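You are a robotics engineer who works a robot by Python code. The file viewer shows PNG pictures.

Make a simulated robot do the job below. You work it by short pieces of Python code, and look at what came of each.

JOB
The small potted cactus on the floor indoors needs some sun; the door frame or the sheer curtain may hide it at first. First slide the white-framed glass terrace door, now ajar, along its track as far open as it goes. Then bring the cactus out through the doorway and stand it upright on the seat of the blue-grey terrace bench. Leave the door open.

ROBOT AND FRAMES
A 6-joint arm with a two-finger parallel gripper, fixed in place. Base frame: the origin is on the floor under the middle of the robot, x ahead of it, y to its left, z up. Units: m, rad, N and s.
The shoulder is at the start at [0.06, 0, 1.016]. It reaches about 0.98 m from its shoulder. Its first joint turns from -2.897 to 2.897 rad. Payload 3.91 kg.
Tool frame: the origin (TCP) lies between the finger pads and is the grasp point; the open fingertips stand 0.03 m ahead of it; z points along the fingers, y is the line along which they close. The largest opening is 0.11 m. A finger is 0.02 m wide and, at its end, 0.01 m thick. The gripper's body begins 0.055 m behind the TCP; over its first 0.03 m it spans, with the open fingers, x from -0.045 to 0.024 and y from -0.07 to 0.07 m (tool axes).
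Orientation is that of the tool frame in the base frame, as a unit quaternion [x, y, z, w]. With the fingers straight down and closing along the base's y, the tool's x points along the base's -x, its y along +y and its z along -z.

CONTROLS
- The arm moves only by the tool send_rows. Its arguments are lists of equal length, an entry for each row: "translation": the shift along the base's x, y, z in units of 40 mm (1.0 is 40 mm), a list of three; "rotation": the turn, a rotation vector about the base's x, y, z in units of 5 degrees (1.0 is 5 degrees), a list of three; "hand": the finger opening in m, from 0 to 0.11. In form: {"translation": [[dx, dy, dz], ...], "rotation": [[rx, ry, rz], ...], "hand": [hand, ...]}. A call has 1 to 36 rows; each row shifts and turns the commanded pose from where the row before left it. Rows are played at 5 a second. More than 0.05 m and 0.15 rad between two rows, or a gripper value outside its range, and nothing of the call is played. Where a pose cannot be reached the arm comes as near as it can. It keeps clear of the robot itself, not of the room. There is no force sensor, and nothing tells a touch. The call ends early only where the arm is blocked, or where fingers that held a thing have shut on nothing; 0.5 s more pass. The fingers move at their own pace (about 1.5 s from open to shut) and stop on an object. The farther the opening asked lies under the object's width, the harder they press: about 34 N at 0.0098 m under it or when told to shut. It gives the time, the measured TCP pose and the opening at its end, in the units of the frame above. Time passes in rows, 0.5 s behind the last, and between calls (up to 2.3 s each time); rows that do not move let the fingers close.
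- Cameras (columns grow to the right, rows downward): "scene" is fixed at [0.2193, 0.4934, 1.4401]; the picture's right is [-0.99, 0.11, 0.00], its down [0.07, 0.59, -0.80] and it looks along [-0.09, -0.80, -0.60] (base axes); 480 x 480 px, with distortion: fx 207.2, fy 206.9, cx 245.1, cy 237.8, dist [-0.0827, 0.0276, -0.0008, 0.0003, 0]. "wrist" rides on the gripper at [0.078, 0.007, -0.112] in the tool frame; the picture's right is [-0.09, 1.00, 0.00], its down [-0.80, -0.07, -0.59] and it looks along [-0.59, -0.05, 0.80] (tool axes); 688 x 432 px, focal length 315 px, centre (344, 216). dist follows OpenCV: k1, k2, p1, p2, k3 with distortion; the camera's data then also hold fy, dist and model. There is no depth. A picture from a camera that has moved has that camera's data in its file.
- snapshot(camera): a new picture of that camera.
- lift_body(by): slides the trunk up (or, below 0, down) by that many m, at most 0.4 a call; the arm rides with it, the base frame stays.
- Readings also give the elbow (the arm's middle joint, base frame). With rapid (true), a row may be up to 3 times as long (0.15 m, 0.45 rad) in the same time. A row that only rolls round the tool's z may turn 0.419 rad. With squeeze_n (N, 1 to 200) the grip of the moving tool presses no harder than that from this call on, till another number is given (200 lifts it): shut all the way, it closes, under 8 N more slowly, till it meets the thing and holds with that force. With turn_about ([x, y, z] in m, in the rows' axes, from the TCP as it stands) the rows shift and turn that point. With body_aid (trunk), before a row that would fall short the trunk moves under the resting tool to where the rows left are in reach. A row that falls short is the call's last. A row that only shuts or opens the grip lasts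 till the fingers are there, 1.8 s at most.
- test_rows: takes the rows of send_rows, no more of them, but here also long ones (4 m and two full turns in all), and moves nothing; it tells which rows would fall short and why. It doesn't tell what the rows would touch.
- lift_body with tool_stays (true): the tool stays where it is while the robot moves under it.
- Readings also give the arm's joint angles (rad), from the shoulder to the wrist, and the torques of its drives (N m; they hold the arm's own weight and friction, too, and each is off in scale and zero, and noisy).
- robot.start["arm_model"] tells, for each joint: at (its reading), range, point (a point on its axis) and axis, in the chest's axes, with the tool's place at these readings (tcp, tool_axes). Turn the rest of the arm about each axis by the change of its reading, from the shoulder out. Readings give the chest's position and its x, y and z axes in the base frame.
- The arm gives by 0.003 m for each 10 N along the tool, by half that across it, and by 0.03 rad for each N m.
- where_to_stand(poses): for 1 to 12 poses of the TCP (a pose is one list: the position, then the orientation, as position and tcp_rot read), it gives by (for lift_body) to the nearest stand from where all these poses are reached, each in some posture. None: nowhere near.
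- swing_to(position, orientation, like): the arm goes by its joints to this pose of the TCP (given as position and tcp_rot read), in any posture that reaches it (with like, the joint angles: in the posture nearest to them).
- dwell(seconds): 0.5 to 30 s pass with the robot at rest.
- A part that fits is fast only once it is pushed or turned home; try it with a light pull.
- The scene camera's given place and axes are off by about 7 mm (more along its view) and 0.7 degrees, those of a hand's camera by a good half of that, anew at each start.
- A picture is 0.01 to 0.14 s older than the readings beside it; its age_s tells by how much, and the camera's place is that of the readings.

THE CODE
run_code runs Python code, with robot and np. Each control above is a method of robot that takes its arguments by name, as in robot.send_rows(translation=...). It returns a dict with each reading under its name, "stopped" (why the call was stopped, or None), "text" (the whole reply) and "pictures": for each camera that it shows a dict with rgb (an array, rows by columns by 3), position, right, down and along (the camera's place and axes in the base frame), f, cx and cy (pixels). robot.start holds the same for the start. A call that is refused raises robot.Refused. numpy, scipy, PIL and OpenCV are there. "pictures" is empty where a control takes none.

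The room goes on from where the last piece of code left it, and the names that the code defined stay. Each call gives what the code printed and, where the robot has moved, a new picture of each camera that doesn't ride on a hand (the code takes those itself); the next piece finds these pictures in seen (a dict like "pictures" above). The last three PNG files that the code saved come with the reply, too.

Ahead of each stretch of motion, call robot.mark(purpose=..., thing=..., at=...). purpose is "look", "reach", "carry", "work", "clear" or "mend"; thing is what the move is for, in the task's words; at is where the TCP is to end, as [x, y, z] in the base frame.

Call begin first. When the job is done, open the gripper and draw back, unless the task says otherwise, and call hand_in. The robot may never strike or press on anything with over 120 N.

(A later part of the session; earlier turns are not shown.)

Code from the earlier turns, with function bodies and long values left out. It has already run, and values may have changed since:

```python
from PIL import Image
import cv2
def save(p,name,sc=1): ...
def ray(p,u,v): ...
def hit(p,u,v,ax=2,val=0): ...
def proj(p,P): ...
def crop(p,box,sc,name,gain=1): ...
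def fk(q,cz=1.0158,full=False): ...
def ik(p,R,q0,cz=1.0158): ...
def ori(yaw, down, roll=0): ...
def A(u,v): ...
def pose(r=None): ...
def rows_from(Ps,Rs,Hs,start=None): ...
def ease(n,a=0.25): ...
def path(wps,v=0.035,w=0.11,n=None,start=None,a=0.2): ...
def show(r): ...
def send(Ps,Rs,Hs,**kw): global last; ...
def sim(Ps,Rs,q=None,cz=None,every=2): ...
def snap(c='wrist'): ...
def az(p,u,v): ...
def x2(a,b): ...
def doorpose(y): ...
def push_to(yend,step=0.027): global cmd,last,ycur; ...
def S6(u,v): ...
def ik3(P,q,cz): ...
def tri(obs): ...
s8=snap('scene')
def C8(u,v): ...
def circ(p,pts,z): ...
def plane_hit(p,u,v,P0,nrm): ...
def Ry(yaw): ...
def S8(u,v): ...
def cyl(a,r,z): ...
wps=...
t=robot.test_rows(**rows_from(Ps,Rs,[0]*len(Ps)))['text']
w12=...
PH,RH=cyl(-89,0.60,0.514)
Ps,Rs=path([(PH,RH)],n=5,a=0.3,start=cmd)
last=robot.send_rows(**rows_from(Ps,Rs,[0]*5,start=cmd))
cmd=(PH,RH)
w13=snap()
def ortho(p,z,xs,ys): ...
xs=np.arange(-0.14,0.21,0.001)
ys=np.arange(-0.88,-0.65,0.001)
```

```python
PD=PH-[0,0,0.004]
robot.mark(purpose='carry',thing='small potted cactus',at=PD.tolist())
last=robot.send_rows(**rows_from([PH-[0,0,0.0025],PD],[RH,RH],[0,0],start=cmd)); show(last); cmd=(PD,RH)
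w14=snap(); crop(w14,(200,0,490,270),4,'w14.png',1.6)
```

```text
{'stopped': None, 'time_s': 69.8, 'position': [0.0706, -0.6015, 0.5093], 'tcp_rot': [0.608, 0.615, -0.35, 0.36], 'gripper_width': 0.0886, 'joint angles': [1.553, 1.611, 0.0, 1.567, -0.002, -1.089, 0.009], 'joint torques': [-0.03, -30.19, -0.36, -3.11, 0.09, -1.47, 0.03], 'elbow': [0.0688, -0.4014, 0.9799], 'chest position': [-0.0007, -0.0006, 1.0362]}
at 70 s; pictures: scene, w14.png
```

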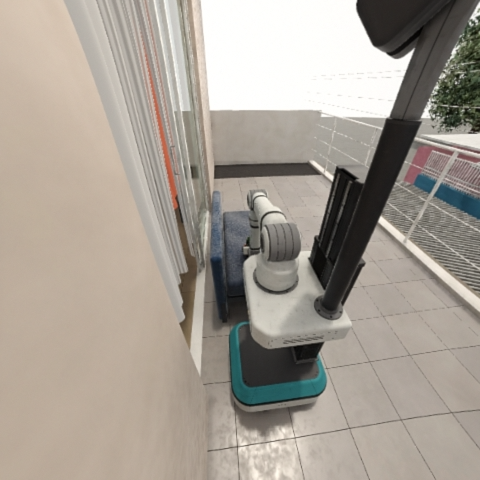

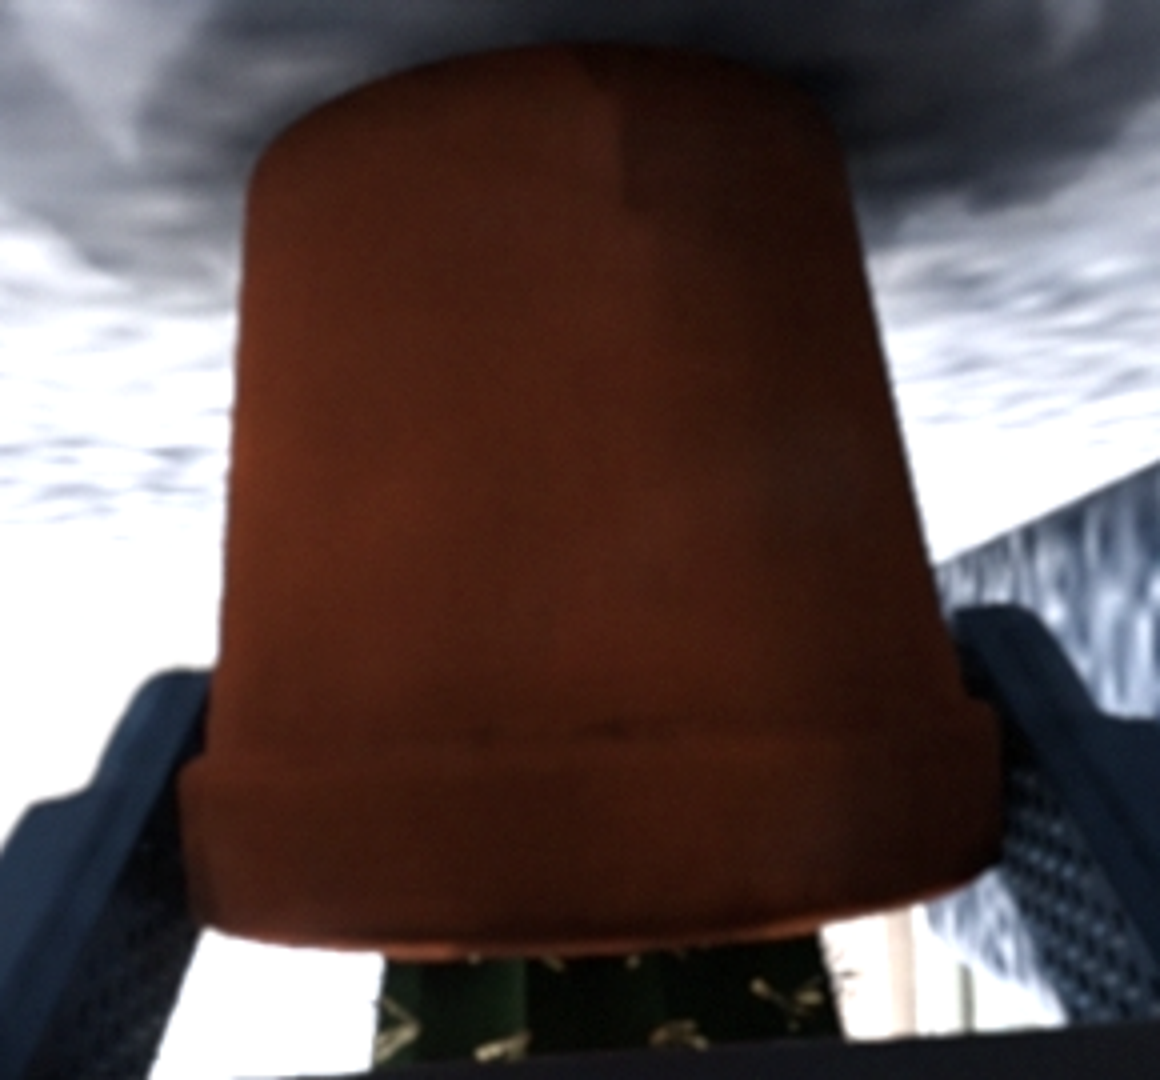

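```python
for k in range(3):
    PD=cmd[0]-[0,0,0.0045]
    robot.mark(purpose='carry',thing='small potted cactus',at=PD.tolist())
    last=robot.send_rows(**rows_from([PD],[RH],[0],start=cmd)); show(last); cmd=(PD,RH)
    if last['joint torques'][5]>-1.05 or last['stopped']: break
w15=snap(); crop(w15,(200,0,490,270),4,'w15.png',1.6)
```

```text
{'stopped': None, 'time_s': 70.2, 'position': [0.0708, -0.6009, 0.5083], 'tcp_rot': [0.607, 0.614, -0.353, 0.361], 'gripper_width': 0.0886, 'joint angles': [1.553, 1.618, 0.0, 1.559, 0.002, -1.093, 0.005], 'joint torques': [0.43, -25.02, -0.4, -1.56, 0.41, -0.4, 0.08], 'elbow': [0.0668, -0.3998, 0.9817], 'chest position': [-0.0007, 0.0002, 1.0365]}
at 70 s; pictures: scene, w15.png
```

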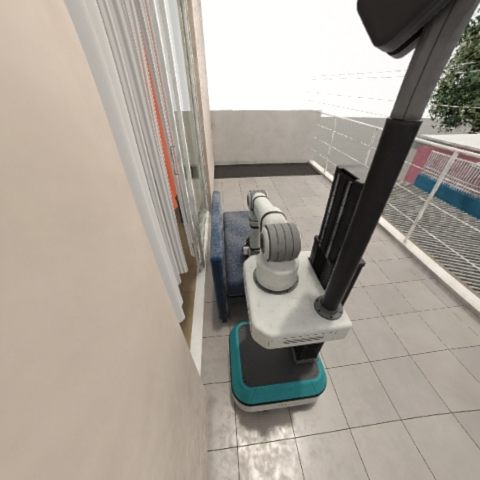

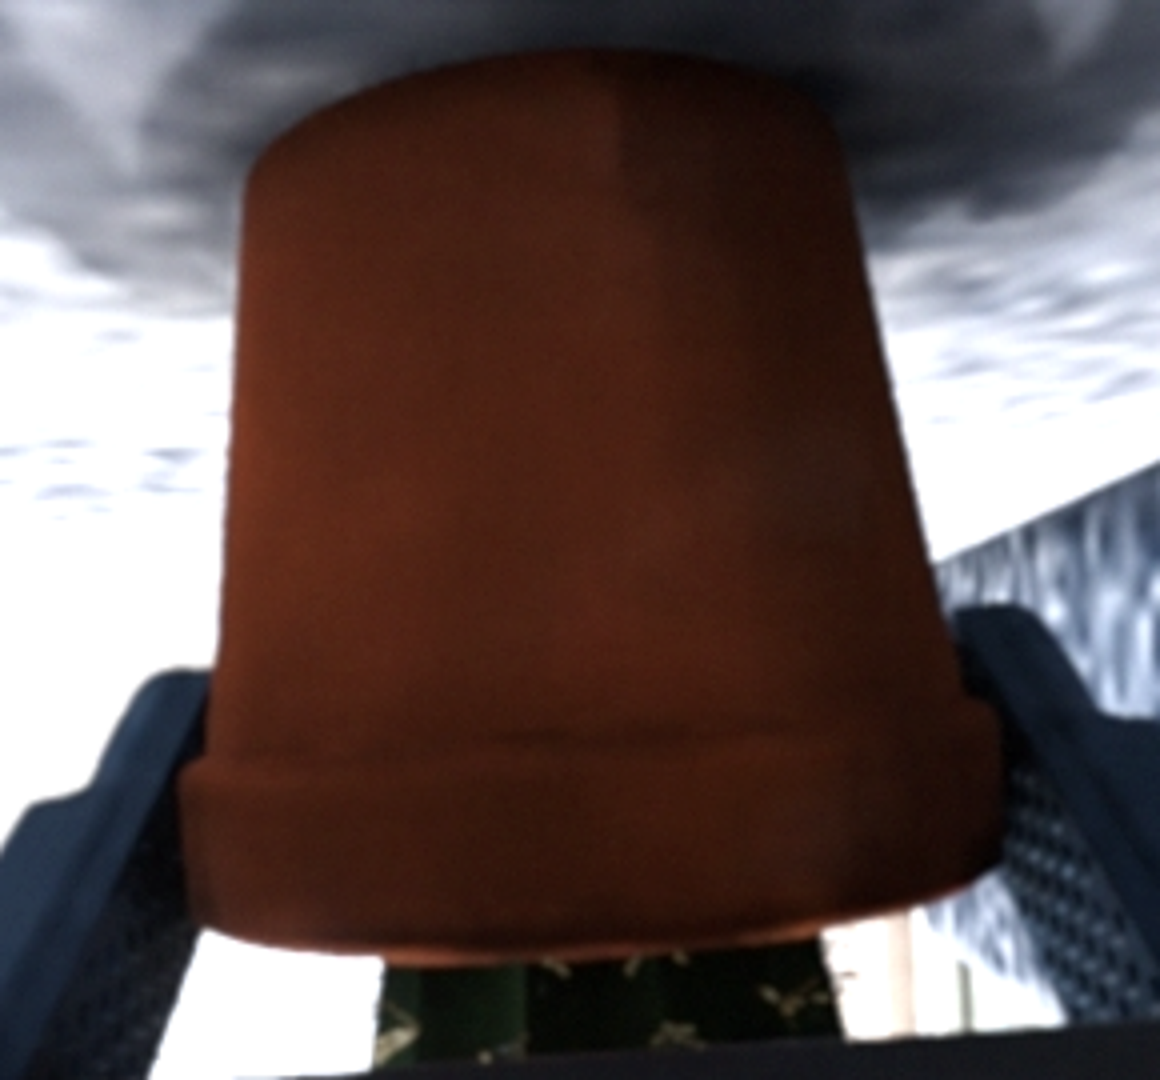

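```python
P1=cmd[0]-0.07*RH[:,2]; P2=cmd[0]-0.135*RH[:,2]+[0,0,0.005]
Ps,Rs=path([(P1,RH),(P2,RH)],n=8,a=0.3,start=cmd)
rows=rows_from([cmd[0]]+list(Ps),[RH]+list(Rs),[0.11]*9,start=cmd)
t=robot.test_rows(**rows)['text']; print(t)
if 'every row' in t:
    robot.mark(purpose='clear',thing='small potted cactus',at=P2.tolist())
    last=robot.send_rows(**rows); show(last)
    w16=snap(); Image.fromarray(np.asarray(w16['rgb']).astype(np.uint8)).rotate(180).resize((1376,864)).save('w16.png')
    s16=snap('scene'); crop(s16,(160,130,340,350),6,'a.png')
```

```text
every row is in reach
{'stopped': None, 'time_s': 73.7, 'position': [0.0697, -0.4842, 0.5776], 'tcp_rot': [0.608, 0.615, -0.35, 0.359], 'gripper_width': 0.1096, 'joint angles': [1.548, 1.471, 0.0, 2.033, 0.005, -1.412, 0.007], 'joint torques': [0.0, -24.01, -0.44, 1.61, 0.11, -0.92, 0.03], 'elbow': [0.0692, -0.4038, 1.04], 'chest position': [-0.0007, -0.0003, 1.0363]}
at 74 s; pictures: scene, w16.png, a.png
```

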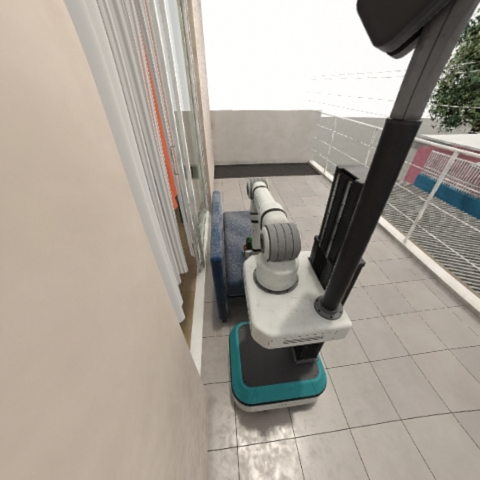

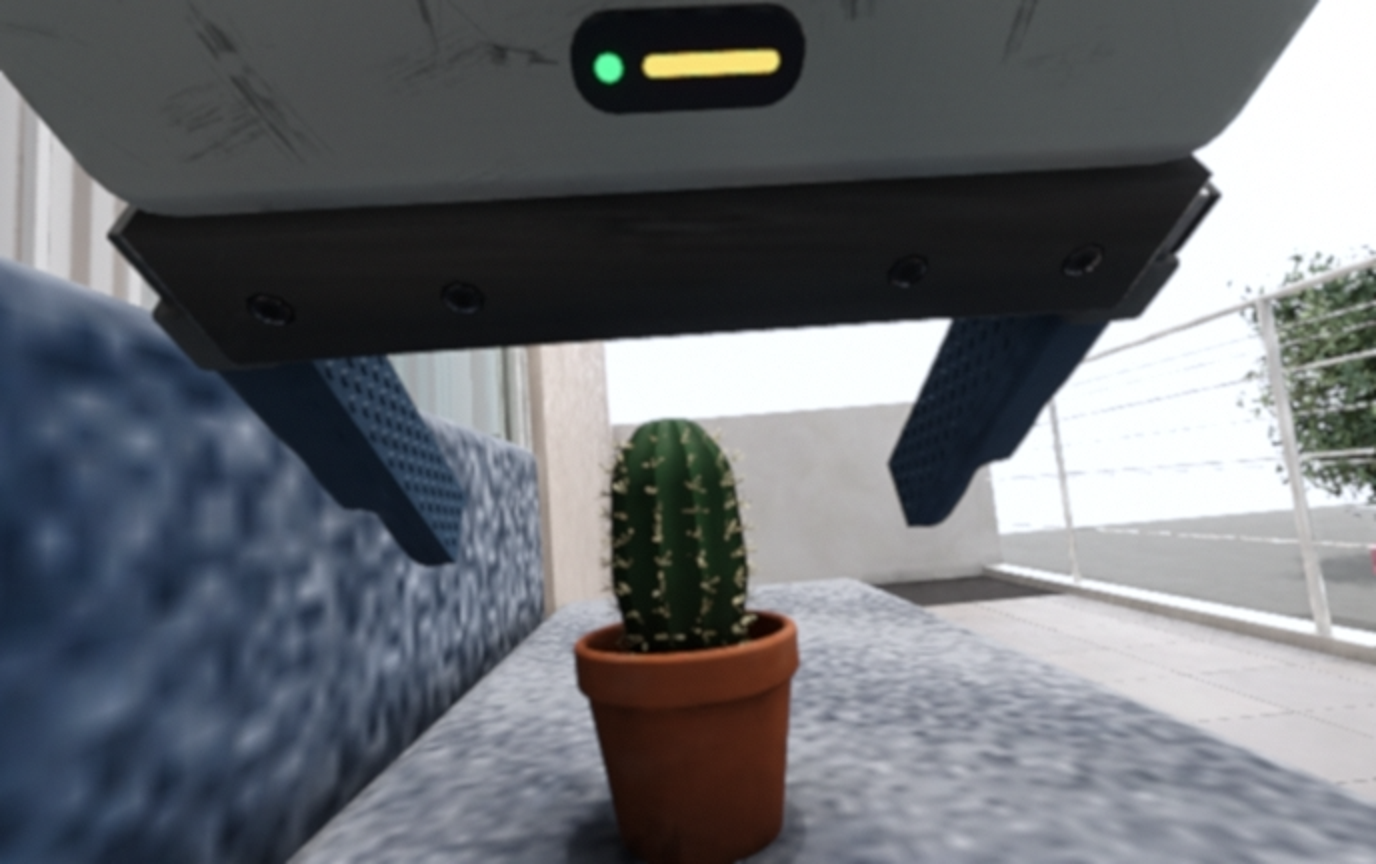

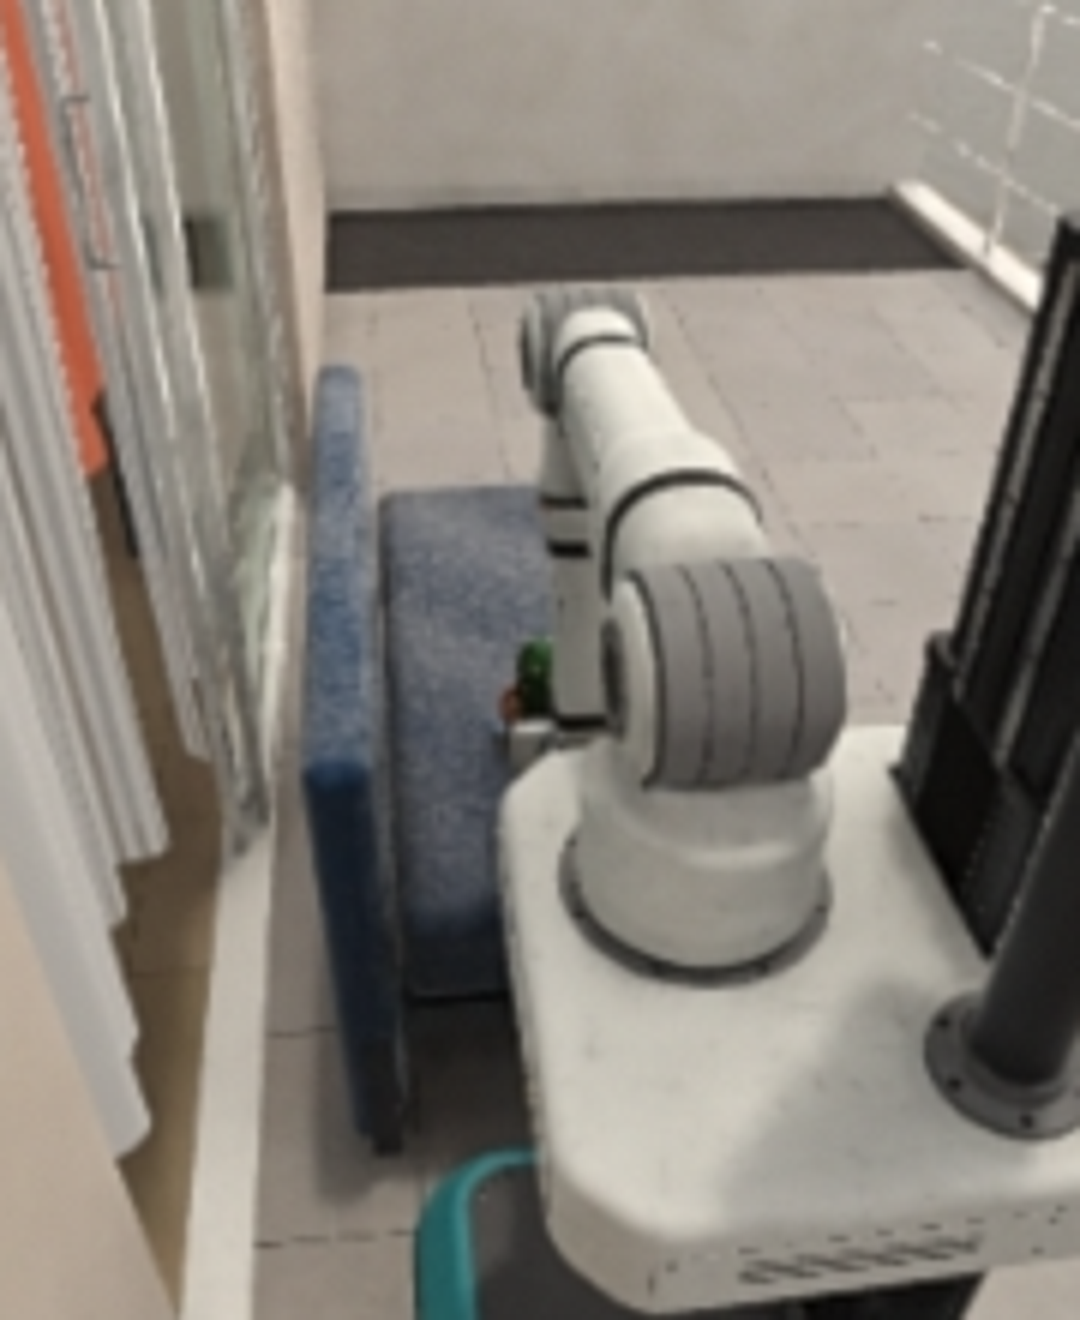

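Request:
hand_in()

```text
Handed in.
```

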